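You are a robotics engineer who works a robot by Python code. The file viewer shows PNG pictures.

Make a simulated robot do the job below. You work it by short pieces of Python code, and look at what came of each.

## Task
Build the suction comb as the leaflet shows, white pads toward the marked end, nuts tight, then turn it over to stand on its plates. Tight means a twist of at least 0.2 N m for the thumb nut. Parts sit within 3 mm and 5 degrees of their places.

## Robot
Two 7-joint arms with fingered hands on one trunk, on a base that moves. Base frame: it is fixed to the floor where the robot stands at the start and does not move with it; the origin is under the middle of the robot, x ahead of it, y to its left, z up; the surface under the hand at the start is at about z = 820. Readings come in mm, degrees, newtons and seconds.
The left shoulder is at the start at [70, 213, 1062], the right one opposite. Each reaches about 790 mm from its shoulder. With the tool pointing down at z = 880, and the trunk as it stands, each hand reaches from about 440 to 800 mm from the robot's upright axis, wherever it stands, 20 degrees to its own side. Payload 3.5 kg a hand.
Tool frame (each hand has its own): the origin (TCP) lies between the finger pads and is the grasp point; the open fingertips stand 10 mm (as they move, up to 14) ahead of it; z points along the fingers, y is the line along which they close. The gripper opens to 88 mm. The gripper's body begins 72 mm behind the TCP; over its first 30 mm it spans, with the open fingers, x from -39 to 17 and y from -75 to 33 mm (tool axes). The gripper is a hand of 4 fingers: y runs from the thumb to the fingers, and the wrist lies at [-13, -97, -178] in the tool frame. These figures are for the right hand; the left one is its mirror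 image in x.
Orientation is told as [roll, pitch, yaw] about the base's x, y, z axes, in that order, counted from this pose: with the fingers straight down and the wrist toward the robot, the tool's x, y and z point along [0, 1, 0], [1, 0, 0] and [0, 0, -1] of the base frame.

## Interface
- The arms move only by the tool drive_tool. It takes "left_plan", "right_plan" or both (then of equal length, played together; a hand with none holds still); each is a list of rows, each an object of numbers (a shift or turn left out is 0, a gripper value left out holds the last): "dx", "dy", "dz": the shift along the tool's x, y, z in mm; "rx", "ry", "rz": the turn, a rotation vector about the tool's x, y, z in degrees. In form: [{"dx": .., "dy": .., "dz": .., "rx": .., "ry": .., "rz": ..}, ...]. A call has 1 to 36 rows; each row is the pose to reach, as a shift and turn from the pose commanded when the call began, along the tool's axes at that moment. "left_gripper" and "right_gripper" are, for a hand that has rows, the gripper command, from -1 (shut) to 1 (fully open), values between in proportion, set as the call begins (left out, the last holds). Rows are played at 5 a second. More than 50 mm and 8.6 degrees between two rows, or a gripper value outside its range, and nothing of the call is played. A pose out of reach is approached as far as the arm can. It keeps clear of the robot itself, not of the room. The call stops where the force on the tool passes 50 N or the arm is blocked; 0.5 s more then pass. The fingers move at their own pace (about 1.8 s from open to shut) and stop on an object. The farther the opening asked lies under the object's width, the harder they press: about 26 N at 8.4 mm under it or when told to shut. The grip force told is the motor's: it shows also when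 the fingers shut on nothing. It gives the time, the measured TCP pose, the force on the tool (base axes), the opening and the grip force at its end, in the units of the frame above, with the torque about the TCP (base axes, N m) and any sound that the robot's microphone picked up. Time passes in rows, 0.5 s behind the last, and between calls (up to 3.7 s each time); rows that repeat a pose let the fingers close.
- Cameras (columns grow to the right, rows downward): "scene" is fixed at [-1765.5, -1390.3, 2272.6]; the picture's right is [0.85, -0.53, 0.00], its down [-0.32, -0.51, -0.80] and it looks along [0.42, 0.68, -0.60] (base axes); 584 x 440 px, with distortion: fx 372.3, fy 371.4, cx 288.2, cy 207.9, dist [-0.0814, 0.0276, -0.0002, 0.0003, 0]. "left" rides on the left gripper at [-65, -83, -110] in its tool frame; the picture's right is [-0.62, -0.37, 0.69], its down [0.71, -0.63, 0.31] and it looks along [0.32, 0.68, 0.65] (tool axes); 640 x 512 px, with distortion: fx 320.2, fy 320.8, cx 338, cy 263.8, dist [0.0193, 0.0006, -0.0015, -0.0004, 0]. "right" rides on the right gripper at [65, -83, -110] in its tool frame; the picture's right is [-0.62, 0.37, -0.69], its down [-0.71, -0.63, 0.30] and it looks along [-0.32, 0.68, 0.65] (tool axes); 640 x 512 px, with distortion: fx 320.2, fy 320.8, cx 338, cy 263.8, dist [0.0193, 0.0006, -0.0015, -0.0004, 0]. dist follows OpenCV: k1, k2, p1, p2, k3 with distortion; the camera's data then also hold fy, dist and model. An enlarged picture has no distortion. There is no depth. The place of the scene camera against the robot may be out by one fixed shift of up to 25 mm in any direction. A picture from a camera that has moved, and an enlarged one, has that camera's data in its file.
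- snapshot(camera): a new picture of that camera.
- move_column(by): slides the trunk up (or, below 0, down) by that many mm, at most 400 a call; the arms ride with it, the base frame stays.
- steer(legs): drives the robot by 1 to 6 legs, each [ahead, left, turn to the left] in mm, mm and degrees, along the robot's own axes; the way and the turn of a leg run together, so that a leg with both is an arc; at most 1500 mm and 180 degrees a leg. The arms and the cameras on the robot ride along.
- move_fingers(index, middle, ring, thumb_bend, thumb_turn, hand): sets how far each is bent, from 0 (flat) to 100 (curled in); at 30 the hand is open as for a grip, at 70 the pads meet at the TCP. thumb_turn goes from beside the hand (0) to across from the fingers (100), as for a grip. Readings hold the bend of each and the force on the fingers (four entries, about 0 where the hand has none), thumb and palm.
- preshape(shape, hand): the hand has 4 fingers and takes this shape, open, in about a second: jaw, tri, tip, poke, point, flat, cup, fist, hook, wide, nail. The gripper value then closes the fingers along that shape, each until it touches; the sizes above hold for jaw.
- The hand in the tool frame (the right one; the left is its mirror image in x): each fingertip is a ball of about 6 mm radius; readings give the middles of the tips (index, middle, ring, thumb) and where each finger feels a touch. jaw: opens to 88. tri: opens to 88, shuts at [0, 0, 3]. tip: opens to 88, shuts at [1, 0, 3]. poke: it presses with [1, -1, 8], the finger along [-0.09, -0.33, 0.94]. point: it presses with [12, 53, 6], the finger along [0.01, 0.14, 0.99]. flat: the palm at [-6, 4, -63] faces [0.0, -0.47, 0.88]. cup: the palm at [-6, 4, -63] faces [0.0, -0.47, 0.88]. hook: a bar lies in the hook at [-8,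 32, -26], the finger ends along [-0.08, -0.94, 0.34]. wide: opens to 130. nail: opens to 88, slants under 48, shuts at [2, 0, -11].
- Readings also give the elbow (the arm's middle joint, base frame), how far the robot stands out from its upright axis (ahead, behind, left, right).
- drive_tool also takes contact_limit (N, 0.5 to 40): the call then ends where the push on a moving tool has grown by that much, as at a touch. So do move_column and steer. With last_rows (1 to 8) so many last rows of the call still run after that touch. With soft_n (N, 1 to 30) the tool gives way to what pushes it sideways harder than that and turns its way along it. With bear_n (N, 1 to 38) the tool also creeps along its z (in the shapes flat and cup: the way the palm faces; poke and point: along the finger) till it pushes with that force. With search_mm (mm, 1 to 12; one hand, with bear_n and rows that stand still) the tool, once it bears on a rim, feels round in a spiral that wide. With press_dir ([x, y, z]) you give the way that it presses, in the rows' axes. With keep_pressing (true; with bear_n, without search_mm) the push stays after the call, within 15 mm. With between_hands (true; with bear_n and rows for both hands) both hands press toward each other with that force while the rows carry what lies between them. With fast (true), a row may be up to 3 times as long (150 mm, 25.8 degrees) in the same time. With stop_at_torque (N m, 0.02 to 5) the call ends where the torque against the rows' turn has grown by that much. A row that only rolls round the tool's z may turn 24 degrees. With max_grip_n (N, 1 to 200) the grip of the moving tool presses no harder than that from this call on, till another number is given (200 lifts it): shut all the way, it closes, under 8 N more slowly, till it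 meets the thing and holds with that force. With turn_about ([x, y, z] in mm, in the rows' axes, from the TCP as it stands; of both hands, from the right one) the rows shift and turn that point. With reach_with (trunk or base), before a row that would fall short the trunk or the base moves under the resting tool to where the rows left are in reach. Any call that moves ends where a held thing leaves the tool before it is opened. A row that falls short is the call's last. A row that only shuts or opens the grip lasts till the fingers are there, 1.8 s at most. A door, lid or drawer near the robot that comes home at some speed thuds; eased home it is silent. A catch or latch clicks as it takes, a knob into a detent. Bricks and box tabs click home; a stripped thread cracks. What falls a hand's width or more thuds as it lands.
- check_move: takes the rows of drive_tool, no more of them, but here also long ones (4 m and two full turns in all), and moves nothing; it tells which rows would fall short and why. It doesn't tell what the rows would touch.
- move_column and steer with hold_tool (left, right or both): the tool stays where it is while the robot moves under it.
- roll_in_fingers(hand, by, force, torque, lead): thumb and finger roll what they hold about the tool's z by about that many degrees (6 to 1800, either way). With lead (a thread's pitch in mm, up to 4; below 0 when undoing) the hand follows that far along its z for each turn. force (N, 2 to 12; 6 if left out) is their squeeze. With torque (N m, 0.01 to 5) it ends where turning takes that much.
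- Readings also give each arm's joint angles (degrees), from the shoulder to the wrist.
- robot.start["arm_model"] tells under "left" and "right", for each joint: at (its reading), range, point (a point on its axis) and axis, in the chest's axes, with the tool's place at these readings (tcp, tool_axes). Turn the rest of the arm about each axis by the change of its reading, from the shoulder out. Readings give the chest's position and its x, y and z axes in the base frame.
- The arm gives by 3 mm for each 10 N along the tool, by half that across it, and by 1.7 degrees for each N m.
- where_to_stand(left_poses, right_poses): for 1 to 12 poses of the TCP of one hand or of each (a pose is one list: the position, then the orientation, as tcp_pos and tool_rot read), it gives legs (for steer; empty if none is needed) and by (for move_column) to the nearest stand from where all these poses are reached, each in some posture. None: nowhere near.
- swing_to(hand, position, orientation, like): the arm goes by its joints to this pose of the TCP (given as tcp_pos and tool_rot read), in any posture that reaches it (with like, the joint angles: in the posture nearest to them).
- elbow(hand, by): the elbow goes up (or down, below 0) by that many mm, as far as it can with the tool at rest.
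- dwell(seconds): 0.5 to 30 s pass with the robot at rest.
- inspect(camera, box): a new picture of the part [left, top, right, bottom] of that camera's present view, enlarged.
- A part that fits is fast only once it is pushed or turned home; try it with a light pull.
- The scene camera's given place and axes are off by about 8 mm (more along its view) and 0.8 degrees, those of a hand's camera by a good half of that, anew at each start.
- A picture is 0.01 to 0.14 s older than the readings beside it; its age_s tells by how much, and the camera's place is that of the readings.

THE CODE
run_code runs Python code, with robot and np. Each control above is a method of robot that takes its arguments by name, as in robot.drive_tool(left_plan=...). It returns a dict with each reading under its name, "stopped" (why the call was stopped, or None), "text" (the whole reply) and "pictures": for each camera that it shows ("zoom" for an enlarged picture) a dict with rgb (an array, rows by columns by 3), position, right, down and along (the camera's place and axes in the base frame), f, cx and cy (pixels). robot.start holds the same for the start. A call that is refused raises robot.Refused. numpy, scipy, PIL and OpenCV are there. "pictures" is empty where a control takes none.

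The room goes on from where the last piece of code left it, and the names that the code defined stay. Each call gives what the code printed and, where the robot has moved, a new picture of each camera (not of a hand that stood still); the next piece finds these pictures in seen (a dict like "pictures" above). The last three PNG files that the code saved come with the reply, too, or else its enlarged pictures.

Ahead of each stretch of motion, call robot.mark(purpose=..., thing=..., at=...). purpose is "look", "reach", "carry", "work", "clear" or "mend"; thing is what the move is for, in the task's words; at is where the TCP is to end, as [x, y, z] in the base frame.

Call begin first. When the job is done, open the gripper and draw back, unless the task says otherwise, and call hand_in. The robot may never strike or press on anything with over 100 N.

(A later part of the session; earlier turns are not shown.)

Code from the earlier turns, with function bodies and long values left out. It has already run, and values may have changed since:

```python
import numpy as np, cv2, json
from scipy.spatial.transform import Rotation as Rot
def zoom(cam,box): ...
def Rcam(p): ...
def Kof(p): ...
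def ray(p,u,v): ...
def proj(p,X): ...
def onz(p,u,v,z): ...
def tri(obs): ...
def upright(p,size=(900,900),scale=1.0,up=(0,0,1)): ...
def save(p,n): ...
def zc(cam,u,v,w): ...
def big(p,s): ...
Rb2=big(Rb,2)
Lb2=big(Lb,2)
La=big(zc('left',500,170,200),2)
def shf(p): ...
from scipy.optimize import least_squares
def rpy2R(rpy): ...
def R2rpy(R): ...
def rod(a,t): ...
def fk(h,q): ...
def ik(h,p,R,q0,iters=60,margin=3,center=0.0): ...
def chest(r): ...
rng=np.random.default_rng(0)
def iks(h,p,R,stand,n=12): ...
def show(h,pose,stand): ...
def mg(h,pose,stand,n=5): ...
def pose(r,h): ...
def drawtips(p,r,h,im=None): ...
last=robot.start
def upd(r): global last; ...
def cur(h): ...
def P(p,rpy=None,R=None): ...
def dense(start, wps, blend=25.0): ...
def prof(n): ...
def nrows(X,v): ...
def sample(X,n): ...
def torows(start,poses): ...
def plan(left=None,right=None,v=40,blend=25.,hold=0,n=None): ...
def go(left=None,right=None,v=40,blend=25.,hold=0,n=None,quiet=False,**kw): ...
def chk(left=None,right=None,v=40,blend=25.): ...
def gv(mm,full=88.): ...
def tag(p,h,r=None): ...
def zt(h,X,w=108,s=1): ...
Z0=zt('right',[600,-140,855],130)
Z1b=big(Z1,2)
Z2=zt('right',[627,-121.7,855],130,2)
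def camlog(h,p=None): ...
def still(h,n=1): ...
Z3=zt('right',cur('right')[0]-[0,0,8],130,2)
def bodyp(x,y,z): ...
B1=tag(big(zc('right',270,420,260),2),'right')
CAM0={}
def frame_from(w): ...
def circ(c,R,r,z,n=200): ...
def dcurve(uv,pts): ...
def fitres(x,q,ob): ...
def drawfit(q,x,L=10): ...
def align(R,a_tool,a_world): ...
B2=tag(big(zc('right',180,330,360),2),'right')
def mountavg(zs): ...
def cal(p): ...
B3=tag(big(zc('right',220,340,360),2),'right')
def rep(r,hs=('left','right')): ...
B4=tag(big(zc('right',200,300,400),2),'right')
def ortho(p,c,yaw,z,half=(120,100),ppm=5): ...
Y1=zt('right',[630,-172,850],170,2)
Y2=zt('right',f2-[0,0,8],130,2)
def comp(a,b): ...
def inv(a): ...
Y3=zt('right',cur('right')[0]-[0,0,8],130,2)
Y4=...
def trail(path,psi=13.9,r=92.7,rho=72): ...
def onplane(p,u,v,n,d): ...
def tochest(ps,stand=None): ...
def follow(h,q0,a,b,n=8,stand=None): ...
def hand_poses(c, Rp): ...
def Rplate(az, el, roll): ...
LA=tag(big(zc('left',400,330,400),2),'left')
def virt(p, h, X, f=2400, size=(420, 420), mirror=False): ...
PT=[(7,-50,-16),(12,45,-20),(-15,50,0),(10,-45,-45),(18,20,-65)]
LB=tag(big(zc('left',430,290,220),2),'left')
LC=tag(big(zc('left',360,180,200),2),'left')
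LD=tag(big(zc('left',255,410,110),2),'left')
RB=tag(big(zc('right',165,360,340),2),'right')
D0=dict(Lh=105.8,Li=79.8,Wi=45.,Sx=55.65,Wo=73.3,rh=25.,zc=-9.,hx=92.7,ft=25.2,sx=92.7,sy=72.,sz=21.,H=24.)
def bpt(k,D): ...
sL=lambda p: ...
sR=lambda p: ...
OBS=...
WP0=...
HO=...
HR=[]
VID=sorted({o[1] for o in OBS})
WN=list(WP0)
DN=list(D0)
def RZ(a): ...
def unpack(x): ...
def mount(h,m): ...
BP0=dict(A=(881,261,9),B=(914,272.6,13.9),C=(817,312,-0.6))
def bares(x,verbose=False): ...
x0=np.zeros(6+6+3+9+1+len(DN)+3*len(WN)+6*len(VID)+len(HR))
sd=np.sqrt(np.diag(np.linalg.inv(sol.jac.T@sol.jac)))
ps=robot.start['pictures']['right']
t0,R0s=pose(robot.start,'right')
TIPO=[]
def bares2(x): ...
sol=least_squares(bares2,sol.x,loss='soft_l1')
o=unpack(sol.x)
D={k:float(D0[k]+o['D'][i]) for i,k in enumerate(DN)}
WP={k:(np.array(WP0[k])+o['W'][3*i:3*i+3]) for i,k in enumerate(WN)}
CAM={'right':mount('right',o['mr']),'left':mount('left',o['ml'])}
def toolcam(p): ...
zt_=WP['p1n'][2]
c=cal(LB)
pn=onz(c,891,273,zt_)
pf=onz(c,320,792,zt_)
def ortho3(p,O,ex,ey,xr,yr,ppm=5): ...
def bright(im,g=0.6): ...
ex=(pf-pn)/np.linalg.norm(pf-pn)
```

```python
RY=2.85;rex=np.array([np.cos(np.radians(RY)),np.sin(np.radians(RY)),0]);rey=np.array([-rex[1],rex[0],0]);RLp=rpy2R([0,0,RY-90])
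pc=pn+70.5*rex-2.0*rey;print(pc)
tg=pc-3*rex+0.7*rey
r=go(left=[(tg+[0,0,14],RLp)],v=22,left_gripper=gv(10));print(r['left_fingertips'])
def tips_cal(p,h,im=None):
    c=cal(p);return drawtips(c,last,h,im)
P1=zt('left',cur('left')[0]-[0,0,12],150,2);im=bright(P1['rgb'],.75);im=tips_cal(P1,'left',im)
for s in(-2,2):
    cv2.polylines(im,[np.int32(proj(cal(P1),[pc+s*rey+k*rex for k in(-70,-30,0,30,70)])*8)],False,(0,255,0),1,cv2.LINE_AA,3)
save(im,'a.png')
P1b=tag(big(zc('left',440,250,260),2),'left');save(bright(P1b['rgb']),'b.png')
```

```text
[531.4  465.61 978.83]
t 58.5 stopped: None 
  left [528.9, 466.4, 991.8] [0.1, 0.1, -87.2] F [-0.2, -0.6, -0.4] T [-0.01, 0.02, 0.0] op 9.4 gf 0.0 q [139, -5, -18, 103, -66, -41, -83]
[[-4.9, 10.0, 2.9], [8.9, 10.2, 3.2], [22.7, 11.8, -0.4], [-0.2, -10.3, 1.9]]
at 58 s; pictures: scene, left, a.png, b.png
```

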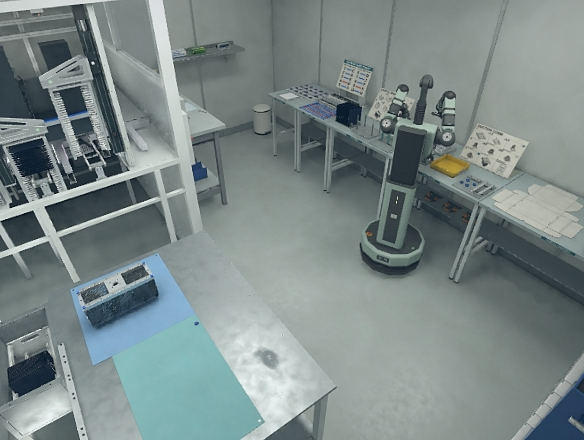

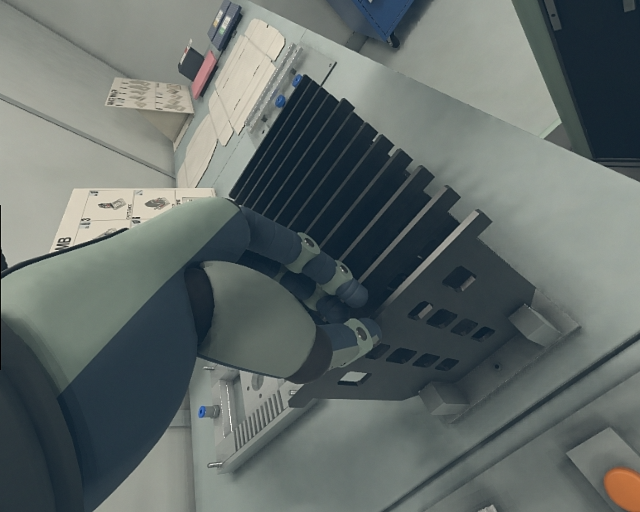

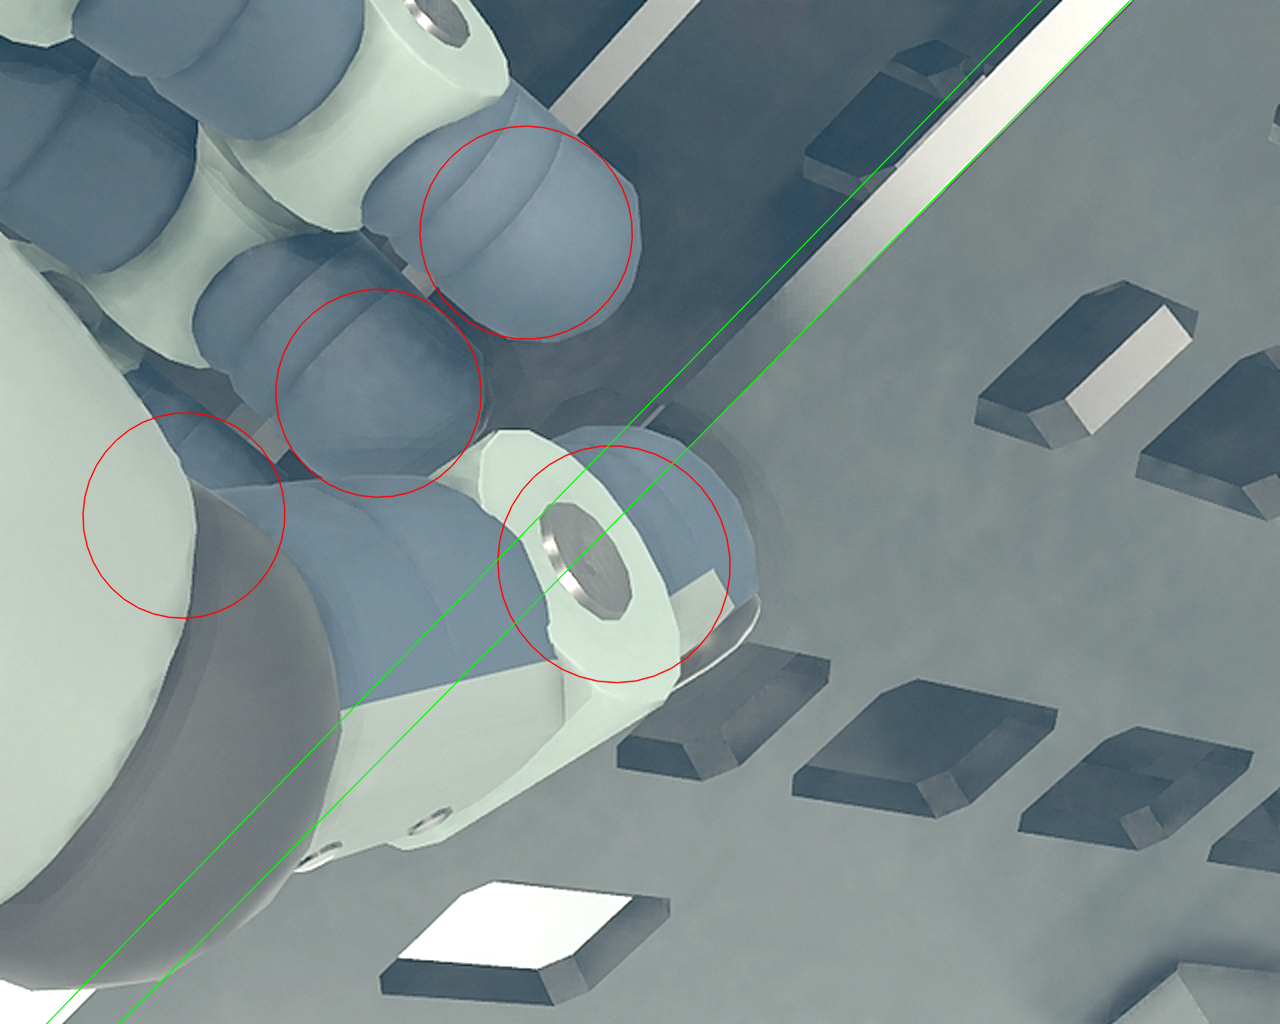

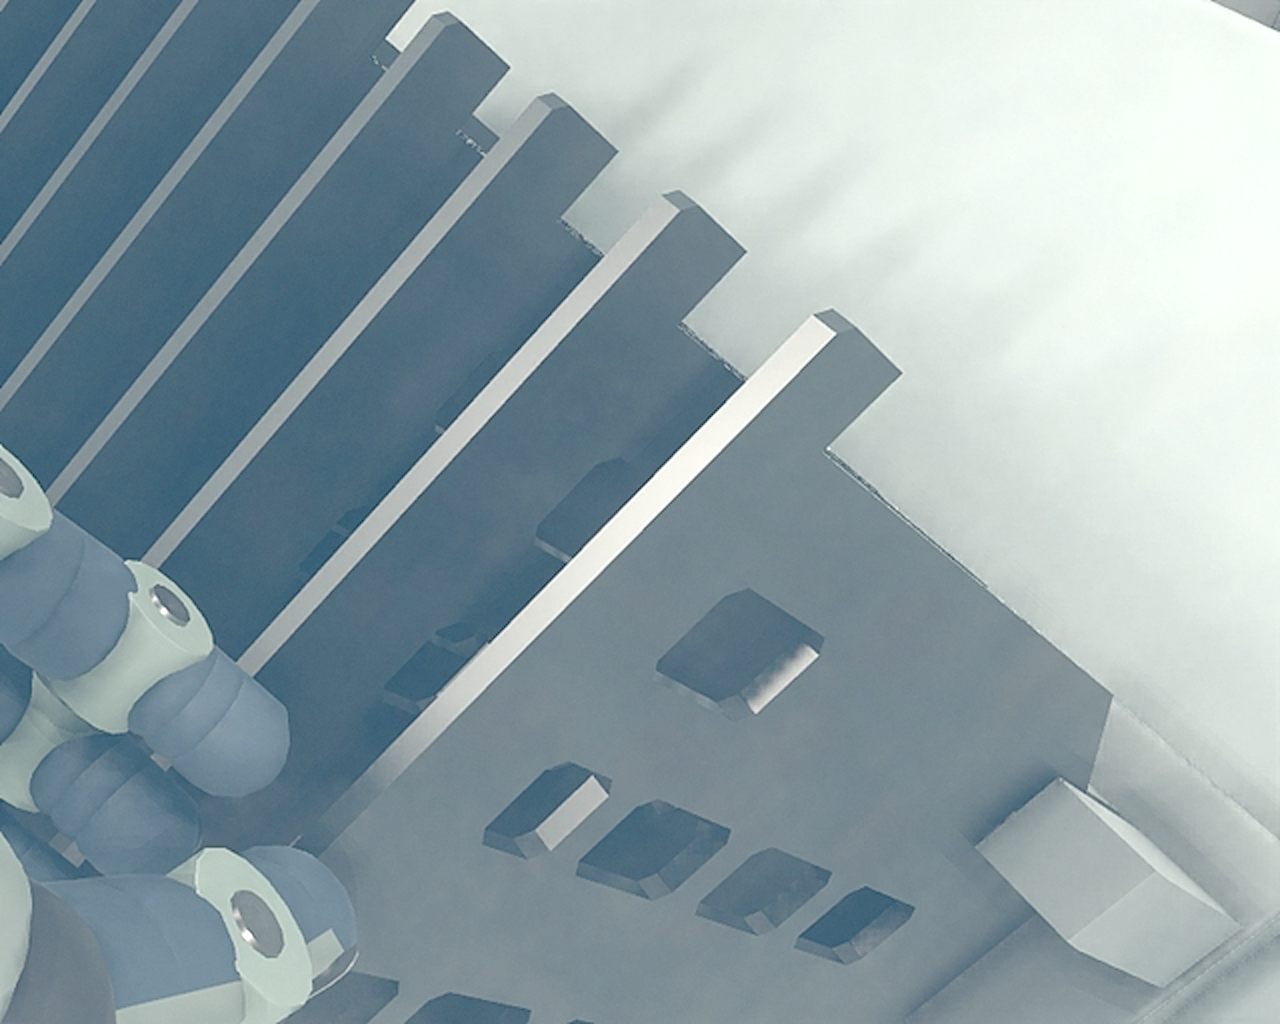

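```python
P1c=tag(big(zc('left',420,310,290),2),'left')
t,R=cur('left')
r=go(left=[(np.r_[tg[:2]+0.3*rey[:2],971.5],RLp)],v=8,contact_limit=5)
if not r['stopped']:
    r=upd(robot.drive_tool(**still('left'),left_gripper=-1));rep(r,['left']);print(r['left_fingertips'],r['left_finger forces'])
    P2=tag(big(zc('left',420,300,300),2),'left');save(bright(P2['rgb']),'a.png')
save(bright(ortho3(cal(P1c),pc+2*rey,rex,np.array([0,0,-1.]),(-85,85),(-15,165),6)),'b.png')
```

```text
t 59.9 stopped: stopped in row 4 (left hand): the force on the tool changed by as much as was asked; the commanded pose now lies on the row's line, as far along as the tool got 
  left [528.6, 464.9, 980.2] [0.1, 0.0, -87.2] F [0.9, -0.5, 1.5] T [-0.05, -0.02, 0.0] op 9.6 gf 0.0 q [137, -6, -18, 103, -66, -40, -84]
at 60 s; pictures: scene, left, b.png
```

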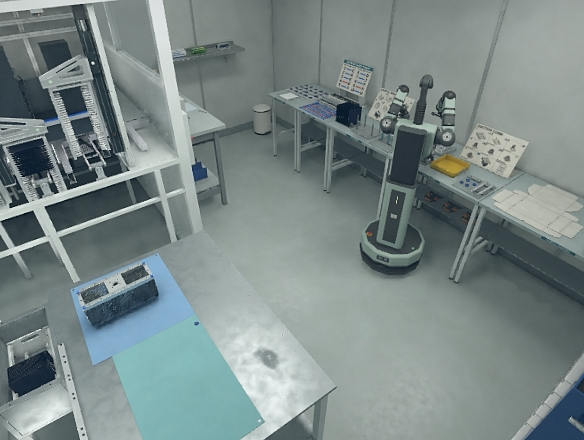

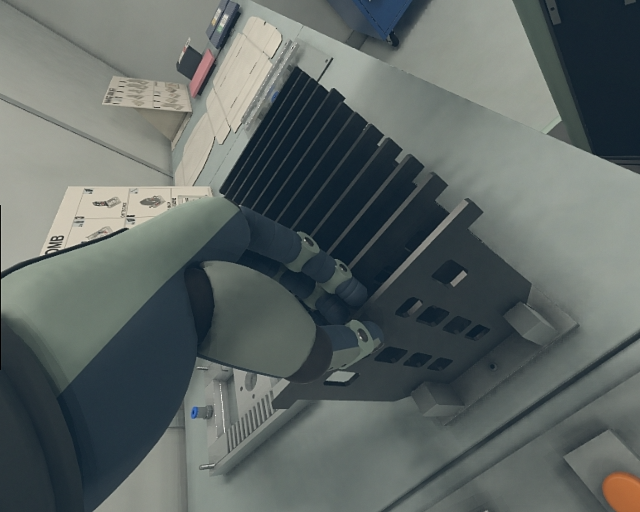

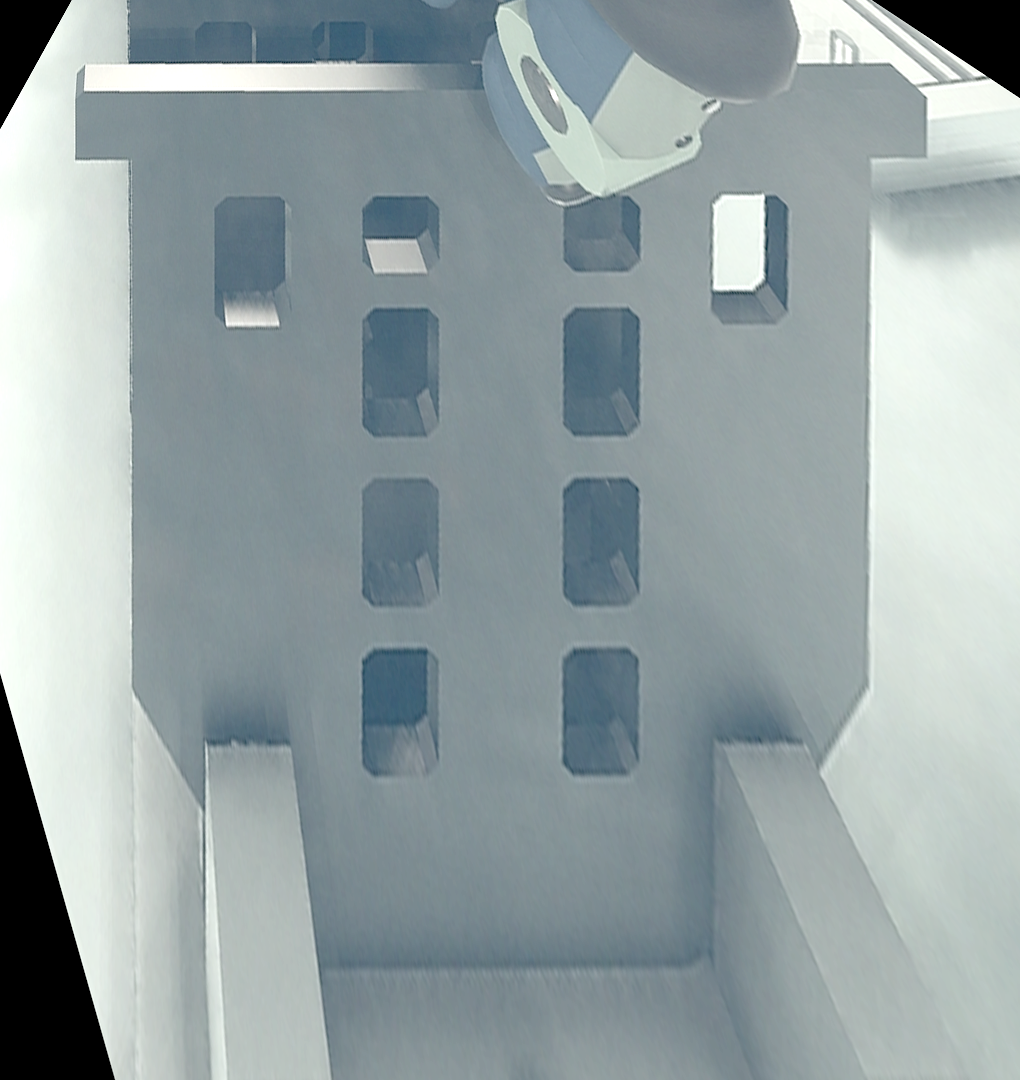

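```python
print([l for l in last['text'].split('\n') if l.startswith('left')])
P2=zt('left',cur('left')[0]-[0,0,3],108,2);im=bright(P2['rgb'],.75);save(tips_cal(P2,'left',im),'a.png')
```

```text
['left_tcp_pos: [528.6, 464.9, 980.2]', 'left_tool_rot: [0.1, 0.0, -87.2]', 'left_wrist_force: [0.9, -0.5, 1.5]', 'left_torque: [-0.05, -0.02, 0.0]', 'left_opening: 9.6', 'left_finger_force: 0.0', 'left_shape: jaw', 'left_bend: [66.0, 66.0, 66.0, 66.0, 100.0]', 'left_finger forces: [0.1, 1.7, 0.0, 0.0, 0.1, 0.1]', 'left_fingertips: [[-4.9, 11.2, 2.4], [9.1, 10.3, 4.1], [22.7, 11.8, -0.4], [0.1, -11.0, 1.9]]', 'left_touch: [-, [9.2, 22.6, 2.1], -, -]', 'left_joint angles: [137.1, -5.8, -17.6, 103.4, -65.6, -39.8, -84.2]', 'left_elbow: [391.6, 465.1, 1355.7]', "left joints allow a turn about the tool's z of: [70.0, -80.0]"]
at 60 s; pictures: a.png
```

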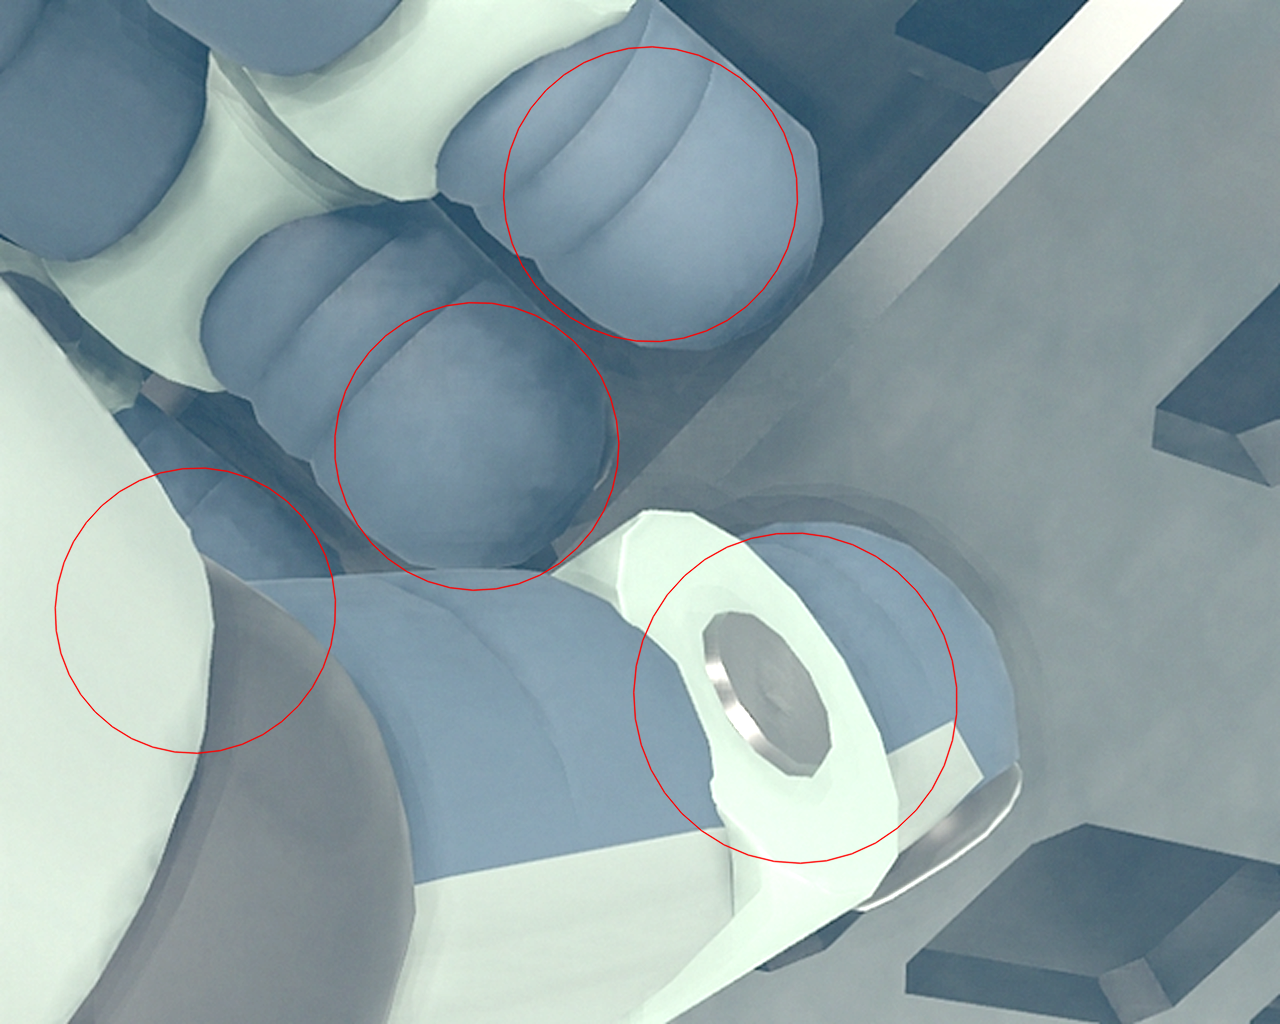

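```python
robot.mark(purpose='mend',thing='plate 1 in the rack',at=[531,466,971])
tg=pc-2.0*rex+0.9*rey   # plate middle is 1.4 mm nearer than first guessed; mid-plane 0.4 further left
r=go(left=[(np.r_[tg[:2],998],RLp)],v=14)
r=upd(robot.preshape(shape='tip',hand='left'));print(r['left_fingertips'])
r=upd(robot.drive_tool(left_plan=[dict(dz=4)],left_gripper=gv(10)));rep(r,['left']);print(r['left_fingertips'])
P3=zt('left',cur('left')[0]-[0,0,8],150,2);im=bright(P3['rgb'],.75);save(tips_cal(P3,'left',im),'a.png')
```

```text
t 60.8 stopped: None 
  left [531.2, 466.0, 996.8] [0.1, 0.0, -87.2] F [0.7, 0.0, 0.1] T [0.04, 0.0, -0.01] op 10.2 gf 0.0 q [139, -5, -17, 103, -67, -42, -82]
[[0.3, 48.6, 2.0], [6.9, -3.0, -36.6], [20.5, -7.0, -43.0], [0.4, -48.8, 2.4]]
t 62.4 stopped: None 
  left [531.4, 466.3, 993.5] [0.1, 0.1, -87.2] F [-0.7, -0.4, -0.1] T [0.01, -0.01, 0.0] op 55.4 gf 0.0 q [139, -5, -17, 103, -66, -42, -82]
[[-0.7, 31.1, 2.2], [7.6, -3.5, -40.4], [21.0, -5.9, -46.0], [-0.2, -36.7, 1.9]]
at 63 s; pictures: scene, left, a.png
```

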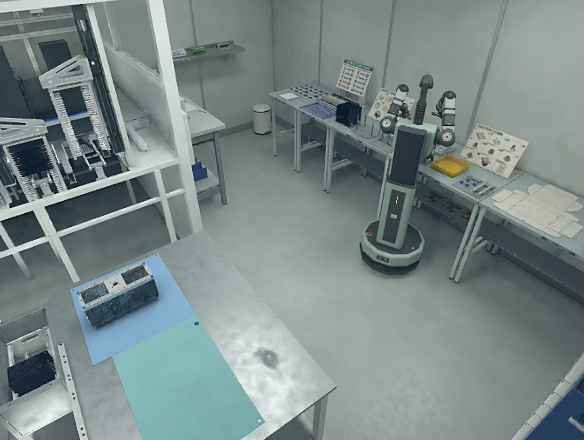

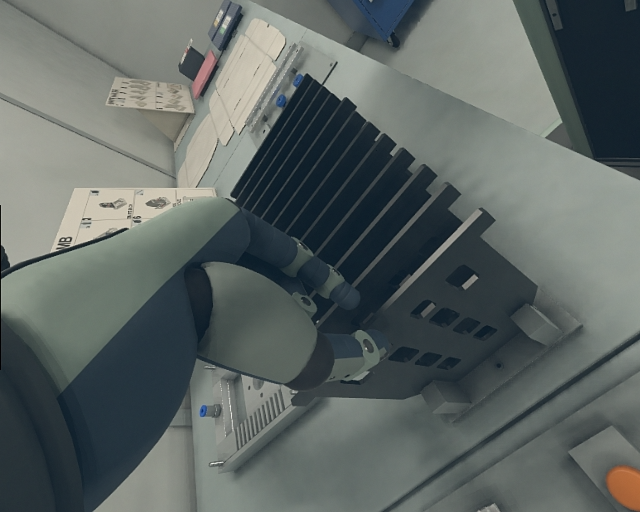

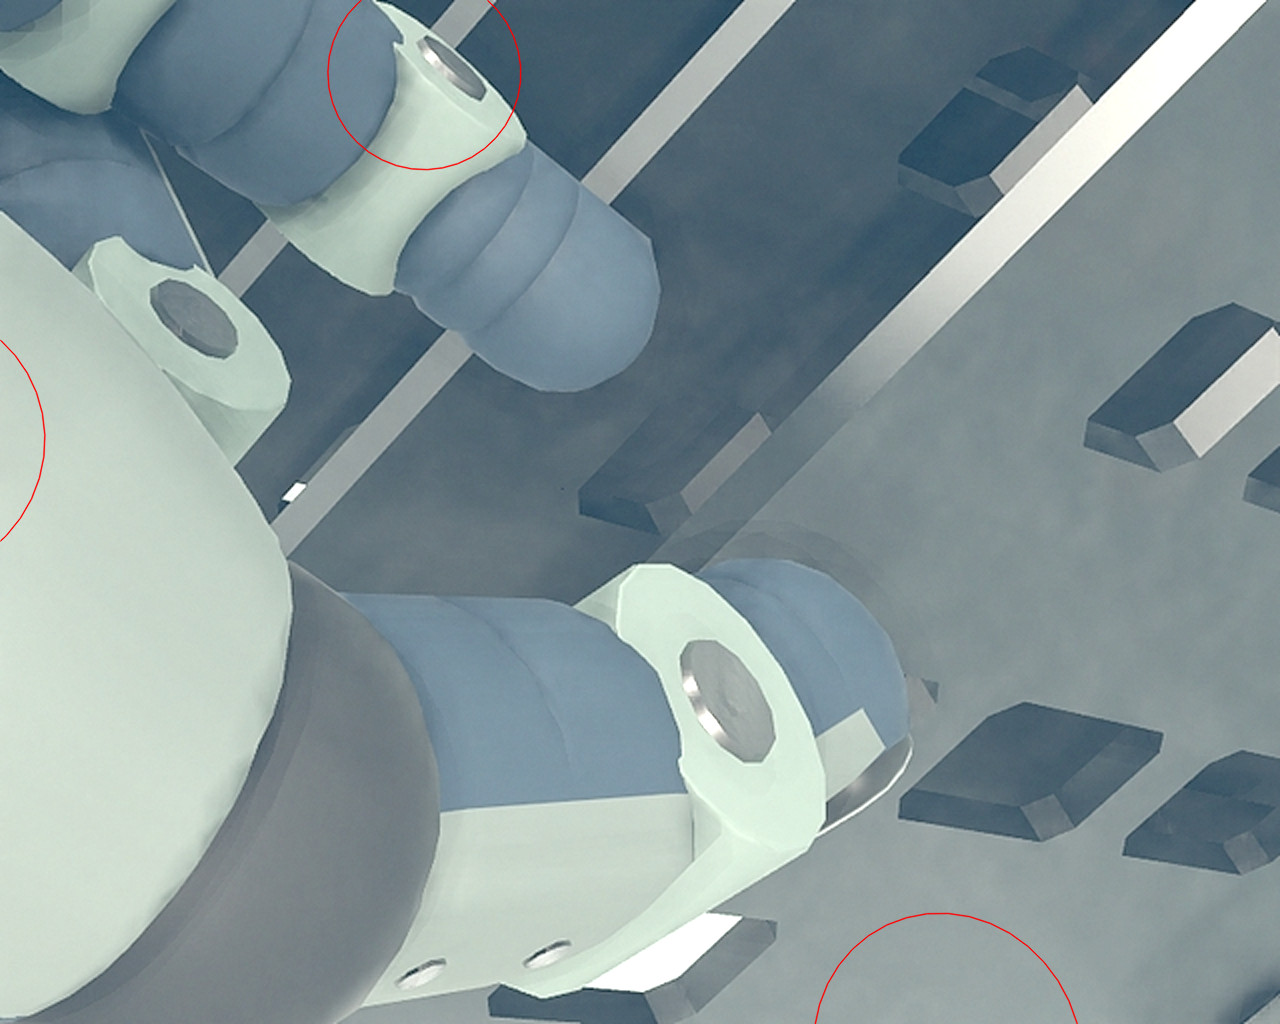

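```python
robot.mark(purpose='reach',thing='plate 1 in the rack',at=[529,466,971])
r=go(left=[(np.r_[tg[:2],971],RLp)],v=7,contact_limit=5);print(r['left_fingertips'],r.get('left_touch'))
if not r['stopped']:
    r=upd(robot.drive_tool(**still('left'),left_gripper=-1));rep(r,['left']);print(r['left_fingertips'],r['left_finger forces'],r.get('left_touch'))
P4=tag(big(zc('left',420,300,300),2),'left');save(bright(P4['rgb']),'a.png')
```

```text
t 64.8 stopped: None 
  left [527.9, 465.5, 970.3] [-0.3, -0.2, -87.0] F [0.3, -0.4, 0.4] T [-0.01, -0.01, 0.06] op 10.5 gf 0.0 q [136, -6, -18, 103, -65, -39, -85]
[[-0.7, 10.1, 3.1], [8.1, -3.5, -38.7], [21.0, -5.9, -46.0], [0.0, -12.2, 2.3]] None
t 66.3 stopped: None 
  left [528.0, 465.3, 970.0] [-0.3, -0.3, -86.9] F [0.3, -0.8, 0.8] T [-0.04, -0.02, 0.02] op 0.0 gf 26.2 q [136, -6, -18, 103, -65, -39, -85]
[[-2.7, 3.2, 3.0], [7.5, -3.1, -45.1], [20.6, -6.1, -50.9], [0.1, -5.5, 1.7]] [23.7, 0.0, 0.0, 0.0, 23.3, 0.0] [[-2.3, 0.6, 3.5], None, None, [0.1, -2.7, 1.8]]
at 66 s; pictures: scene, left, a.png
```

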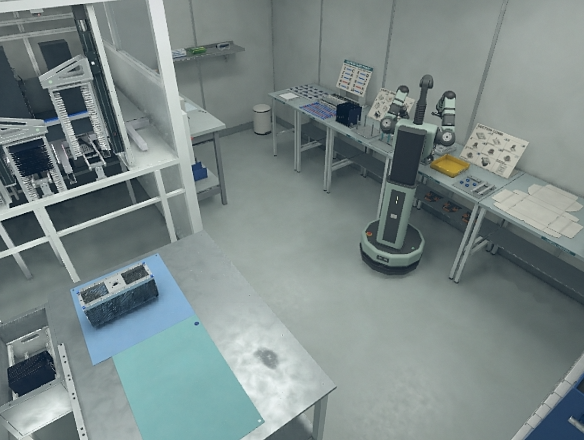

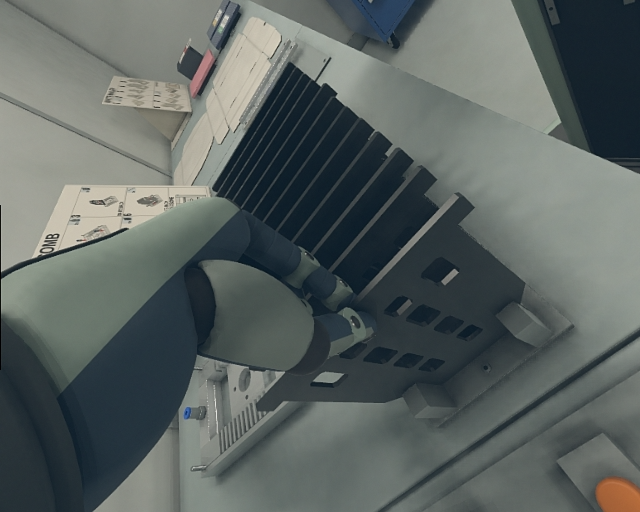

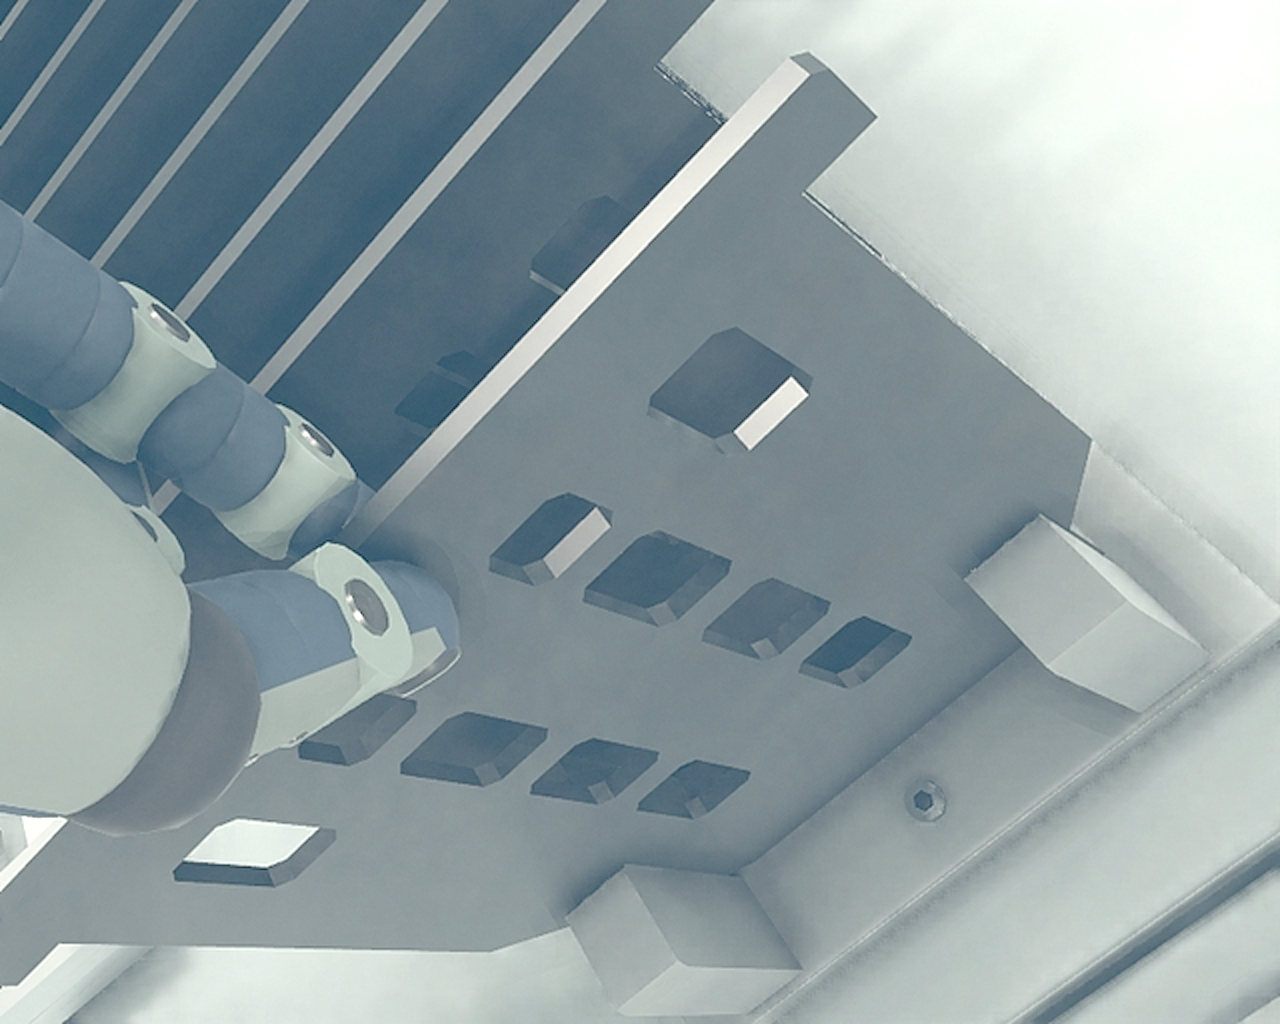

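```python
from scipy.ndimage import map_coordinates
PH=145.7;PT_=3.2
def chrect(x0,x1,z0,z1,c=2.2): return [(x0+c,z0),(x1-c,z0),(x1,z0+c),(x1,z1-c),(x1-c,z1),(x0+c,z1),(x0,z1-c),(x0,z0+c)]
def mkplate():
    half=[(69.6,0),(70.9,1.3),(70.9,11.2),(61.5,11.2),(61.5,99.7),(35.,PH)]
    polys=[half+[(-x,z) for x,z in half[::-1]]]
    for s in(1,-1):
        for z0,z1 in[(17.6,30.2),(36,57.5),(64.4,85.9),(92.8,114.2)]: polys.append([(s*x,z) for x,z in chrect(10.3,23.1,z0,z1)])
        polys.append([(s*x,z) for x,z in chrect(35,47.8,17.6,39)])
    return polys
def samp(polys,y,step=2.,minlen=4):
    Pp=[];T=[]
    for pl in polys:
        for a,b in zip(pl,pl[1:]+pl[:1]):
            a=np.array(a);b=np.array(b);L=np.linalg.norm(b-a)
            if L<minlen:continue
            n=max(1,int((L-1)/step))
            for s in (np.arange(n)+.5)/n*(L-1.6)/L+.8/L:
                p=a+(b-a)*s;Pp.append((p[0],y,p[1]));T.append(((b-a)[0]/L,0,(b-a)[1]/L))
    return np.array(Pp),np.array(T)
POLY=mkplate();MB=samp(POLY,-PT_/2);MF=samp(POLY,PT_/2)
def pj(c,X):
    C=(X-c['position'])@Rcam(c);return np.c_[c['f']*C[:,0]/C[:,2]+c['cx'],c['f']*C[:,1]/C[:,2]+c['cy']],C
def grads(c,sig=1.2):
    key='g%g'%sig
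    if key not in c:
        g=np.log(c['rgb'].astype(np.float32).mean(2)+12);g=cv2.GaussianBlur(g,(0,0),sig)
        c[key]=(cv2.Sobel(g,cv2.CV_32F,1,0)/8,cv2.Sobel(g,cv2.CV_32F,0,1)/8)
    return c[key]
def geo(c,M,T):
    X=T[0]+M[0]@T[1].T;uv,C=pj(c,X);d=pj(c,X+0.3*M[1]@T[1].T)[0]-uv;d/=np.linalg.norm(d,axis=1)[:,None]+1e-9
    return X,uv,C,np.c_[-d[:,1],d[:,0]]
def prof_g(c,uv,n,offs,sig):
    gx,gy=grads(c,sig);U=np.float32(uv[:,0:1]+n[:,0:1]*offs);V=np.float32(uv[:,1:2]+n[:,1:2]*offs)
    a=cv2.remap(gx,U,V,cv2.INTER_LINEAR);b=cv2.remap(gy,U,V,cv2.INTER_LINEAR)
    return np.maximum(np.abs(a*n[:,0:1]+b*n[:,1:2])-np.abs(b*n[:,0:1]-a*n[:,1:2]),0)
def escore(views,T,sig=1.2,cap=0.02):
    return np.mean([np.minimum(prof_g(c,*geo(c,M,T)[1::2],np.array([0.]),sig),cap).mean()/cap for c,M in views])
def rapid(views,T,ranges=(24,16,10,7,5,3,3,2,2),piv=None,prior=None,sig=1.2):
    T=(T[0].copy(),T[1].copy())
    for Rg in ranges:
        A=[];b=[];w=[];pv=T[0]+T[1]@(np.array([0,0,70.]) if piv is None else piv)
        for c,M in views:
            X,uv,C,n=geo(c,M,T);offs=np.arange(-Rg,Rg+.1,.5);G=prof_g(c,uv,n,offs,sig)
            S=np.minimum(G,0.03)*np.exp(-.5*(offs/(Rg*.7))**2)+0.05*G;k=S.argmax(1);g=G[np.arange(len(k)),k]
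            du=c['f']/C[:,2:3]*(n[:,0:1]*np.c_[np.ones(len(C)),np.zeros(len(C)),-C[:,0]/C[:,2]]+n[:,1:2]*np.c_[np.zeros(len(C)),np.ones(len(C)),-C[:,1]/C[:,2]])@Rcam(c).T
            if Rg<=3:
                Wt=np.maximum(G-0.6*g[:,None],0)*(np.abs(offs-offs[k][:,None])<=2.5);off=(Wt*offs).sum(1)/(Wt.sum(1)+1e-9)
            else: off=offs[k]
            A.append(np.c_[du,np.cross(X-pv,du)]);b.append(off);w.append(np.minimum(g,.015)/.015*(g>.003))
        A=np.vstack(A);b=np.concatenate(b);w0=np.concatenate(w);x=np.zeros(6)
        reg=np.diag([.05,.05,.05,200,200,200.]) if prior is None else np.diag(prior)
        for _ in range(4):
            ww=w0/(1+((b-A@x)/(Rg*.25))**2);x=np.linalg.solve(A.T@(A*ww[:,None])+reg,A.T@(ww*b))
        dR=Rot.from_rotvec(x[3:]).as_matrix();T=(pv+x[:3]+dR@(T[0]-pv),dR@T[1])
    return T
def multi(views,T0,piv,st=1.5,sr=(3,3,3),n=40,**kw):
    best=[]
    for i in range(n):
        dR=T0[1]@Rot.from_rotvec(rng.normal(size=3)*sr*(i>0),degrees=True).as_matrix()
        T=(T0[0]+T0[1]@piv-dR@piv+rng.normal(size=3)*st*(i>0),dR);T=rapid(views,T,**kw);best.append((escore(views,T),T))
    best.sort(key=lambda x:-x[0]);return best[0][1],[round(float(b[0]),2) for b in best[:4]]
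def drawpl(c,T,y,polys=None,im=None,col=(255,40,0)):
    im=bright(c['rgb']) if im is None else im
    for pl in polys or POLY:
        cv2.polylines(im,[np.int32(pj(c,T[0]+np.array([(x,y,z) for x,z in pl])@T[1].T)[0]*8)],True,col,1,cv2.LINE_AA,3)
    return im
def desc(T): return 'pos %s rot %s'%(T[0].round(1),Rot.from_matrix(T[1]).as_rotvec(degrees=True).round(2))
def small(p):
    q={k:v for k,v in p.items() if not k.startswith('g')};return big(q,0.5)
c=toolcam(small(P4));TL,sc=multi([(c,MB)],(np.array([2.,-1,-8.8]),np.eye(3)),np.array([0,0,11.]),n=10);print('in rack',desc(TL),sc)
robot.mark(purpose='carry',thing='plate 1',at=[528,470,1030])
t,R=cur('left')
r=go(left=[(t+[0,0,46],R),(t+[0,8,60],R)],v=14,blend=5,hold=2);print(r['left_fingertips'],r.get('left_touch'))
P5=tag(zc('left',420,300,340),'left');c=toolcam(P5)
TL2,sc=multi([(c,MB)],TL,np.array([0,0,11.]),n=60,sr=(4,2,6));print(desc(TL2),sc)
cb=toolcam(big(P5,2));save(drawpl(cb,TL2,-1.6),'a.png')
```

```text
in rack pos [ 1.8 -1.2 -7.1] rot [-0.21  0.26  0.23] [0.83, 0.83, 0.83, 0.71]
t 68.4 stopped: None 
  left [527.5, 476.0, 1030.5] [-0.3, -0.2, -86.9] F [-0.1, 0.9, 0.1] T [0.06, -0.02, 0.09] op 0.0 gf 26.3 q [143, -2, -17, 101, -69, -48, -77]
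[[-1.6, 0.2, 2.0], [6.8, -1.6, -48.6], [20.8, -3.2, -55.1], [5.6, -2.7, 0.5]] [[1.0, 0.3, 0.9], None, None, [3.3, -0.2, 0.8]]
pos [  0.3 -11.2 -12.2] rot [-6.62  0.67 -1.3 ] [0.34, 0.32, 0.32, 0.31]
at 68 s; pictures: scene, left, a.png
```

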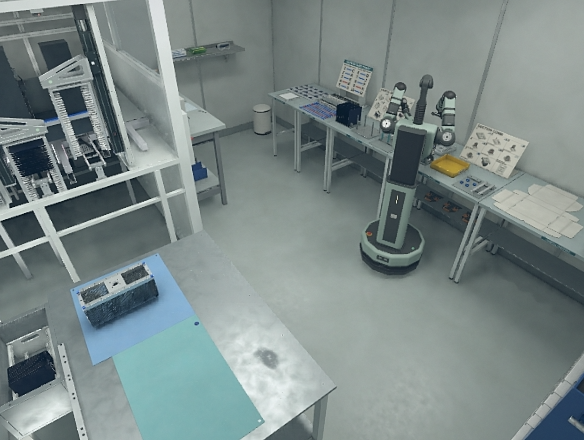

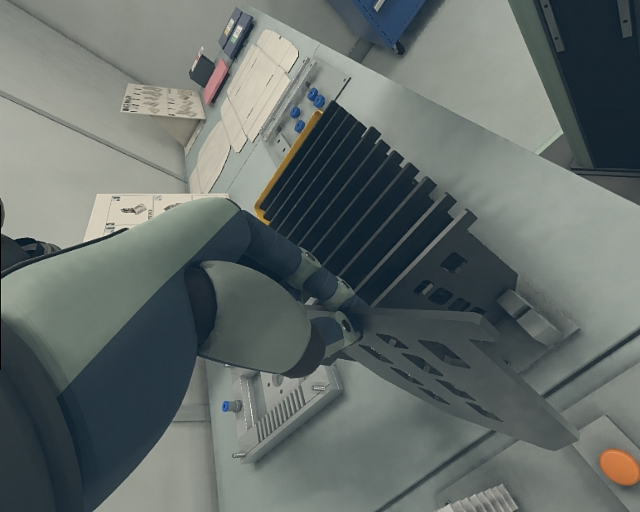

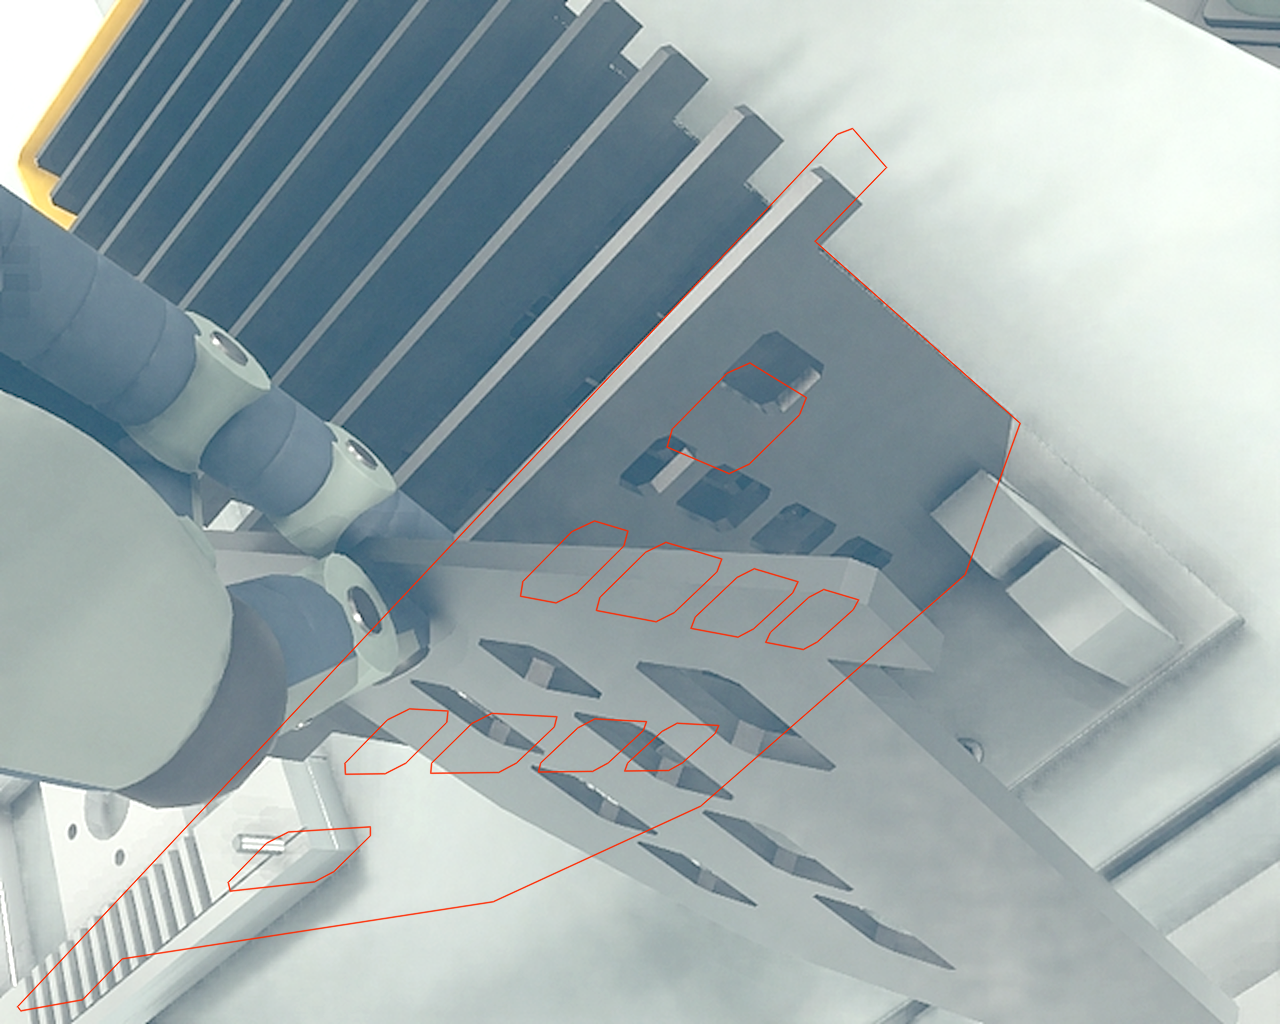

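```python
def pnp(c,obs,y,T0):
    Pm=np.array([(x,y,z) for (x,z),_ in obs]);uv=np.array([u for _,u in obs],float)
    f=lambda x:(pj(c,x[:3]+Pm@Rot.from_rotvec(x[3:]).as_matrix().T)[0]-uv).ravel()
    s=least_squares(f,np.r_[T0[0],Rot.from_matrix(T0[1]).as_rotvec()],loss='soft_l1',f_scale=4);return (s.x[:3],Rot.from_rotvec(s.x[3:]).as_matrix()),np.abs(s.fun).max()
obs=[((-41.4,28.3),(737,715)),((-16.7,23.9),(541,668)),((-16.7,46.7),(653,755)),((-16.7,75.1),(779,850)),((-16.7,103.5),(885,932)),((16.7,46.7),(478,717)),((16.7,75.1),(580,800)),((16.7,103.5),(698,873)),((-61.5,11.2),(828,660)),((61.5,11.2),(328,733))]
T,e=pnp(cb,obs,-1.6,(TL[0],Rot.from_rotvec([10,0,40],degrees=True).as_matrix()));print(desc(T),e)
TL2=rapid([(c,MB)],T,ranges=(5,3,3,2,2));print(desc(TL2),escore([(c,MB)],TL2),TL2[1].round(2))
save(drawpl(cb,TL2,-1.6),'a.png')
Tw=comp(cur('left'),TL2)
for x,z in[(-70.9,0),(70.9,0),(70.9,11),(61.5,60),(61.5,99.7),(-61.5,99.7),(35,PH),(-35,PH)]:print((x,z),(Tw[0]+Tw[1]@[x,0,z]).round(1))
print('neighbour back face y at x=590:',442.5+.05*128)
```

```text
pos [ 2.9  4.9 -5.3] rot [21.56 -1.31 47.11] 163.41423952955813
pos [ 2.   4.4 -7.7] rot [21.73 -1.44 47.6 ] 0.6724411605883891 [[ 0.68 -0.72  0.13]
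 [ 0.72  0.61 -0.34]
 [ 0.17  0.32  0.93]]
(-70.9, 0) [ 479.1  519.9 1050.2]
(70.9, 0) [ 580.4  423.7 1026.2]
(70.9, 11) [ 581.5  427.4 1015.9]
(61.5, 60) [579.8 450.5 971.7]
(61.5, 99.7) [583.9 464.1 934.6]
(-61.5, 99.7) [495.9 547.5 955.5]
(35, 145.7) [569.6 497.7 896.1]
(-35, 145.7) [519.6 545.2 908. ]
neighbour back face y at x=590: 448.9
at 68 s; pictures: a.png
```

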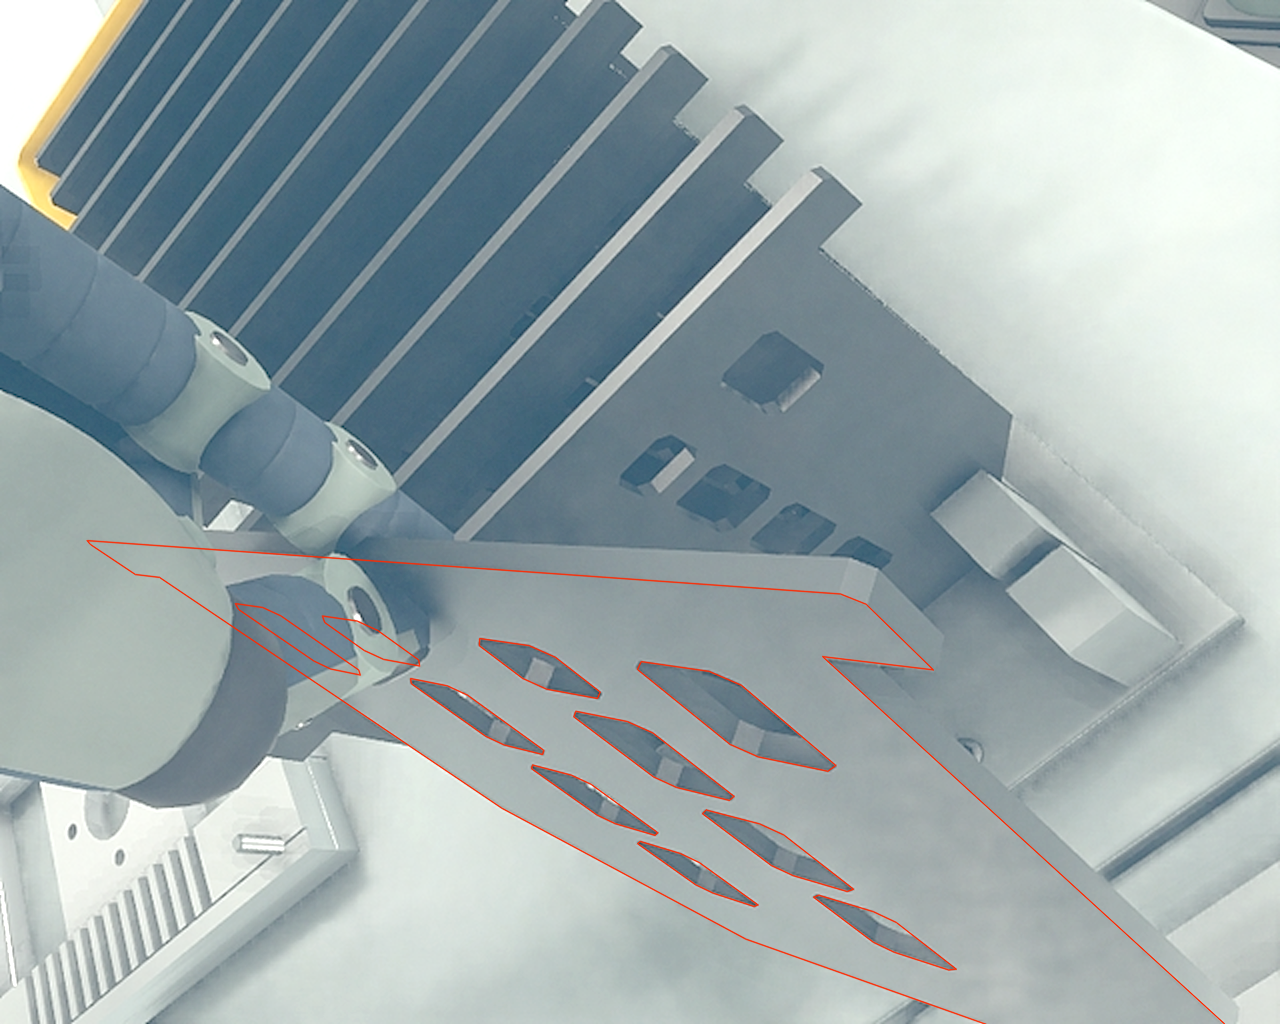

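```python
robot.mark(purpose='mend',thing='plate 1',at=list(cur('left')[0]))
r=upd(robot.drive_tool(**still('left',5),max_grip_n=7));rep(r,['left']);print(r['left_fingertips'],r['left_finger forces'],r.get('left_touch'),r['left_bend'])
P6=tag(zc('left',420,300,340),'left');save(bright(big(P6,2)['rgb']),'a.png')
```

```text
t 69.8 stopped: None 
  left [527.7, 475.6, 1030.5] [-0.3, -0.2, -87.0] F [-0.3, -0.4, -0.3] T [0.0, -0.01, -0.02] op 0.5 gf 7.1 q [143, -2, -16, 100, -69, -48, -77]
[[-1.3, 3.7, 3.0], [7.6, -2.0, -50.0], [20.8, -3.2, -55.1], [-1.9, -7.5, 2.0]] [5.5, 0.0, 0.1, 0.0, 5.5, 0.0] [[-1.7, 0.9, 2.7], None, None, [-1.4, -2.7, 2.3]] [70.0, 100.0, 100.0, 69.0, 100.0]
at 70 s; pictures: scene, a.png
```

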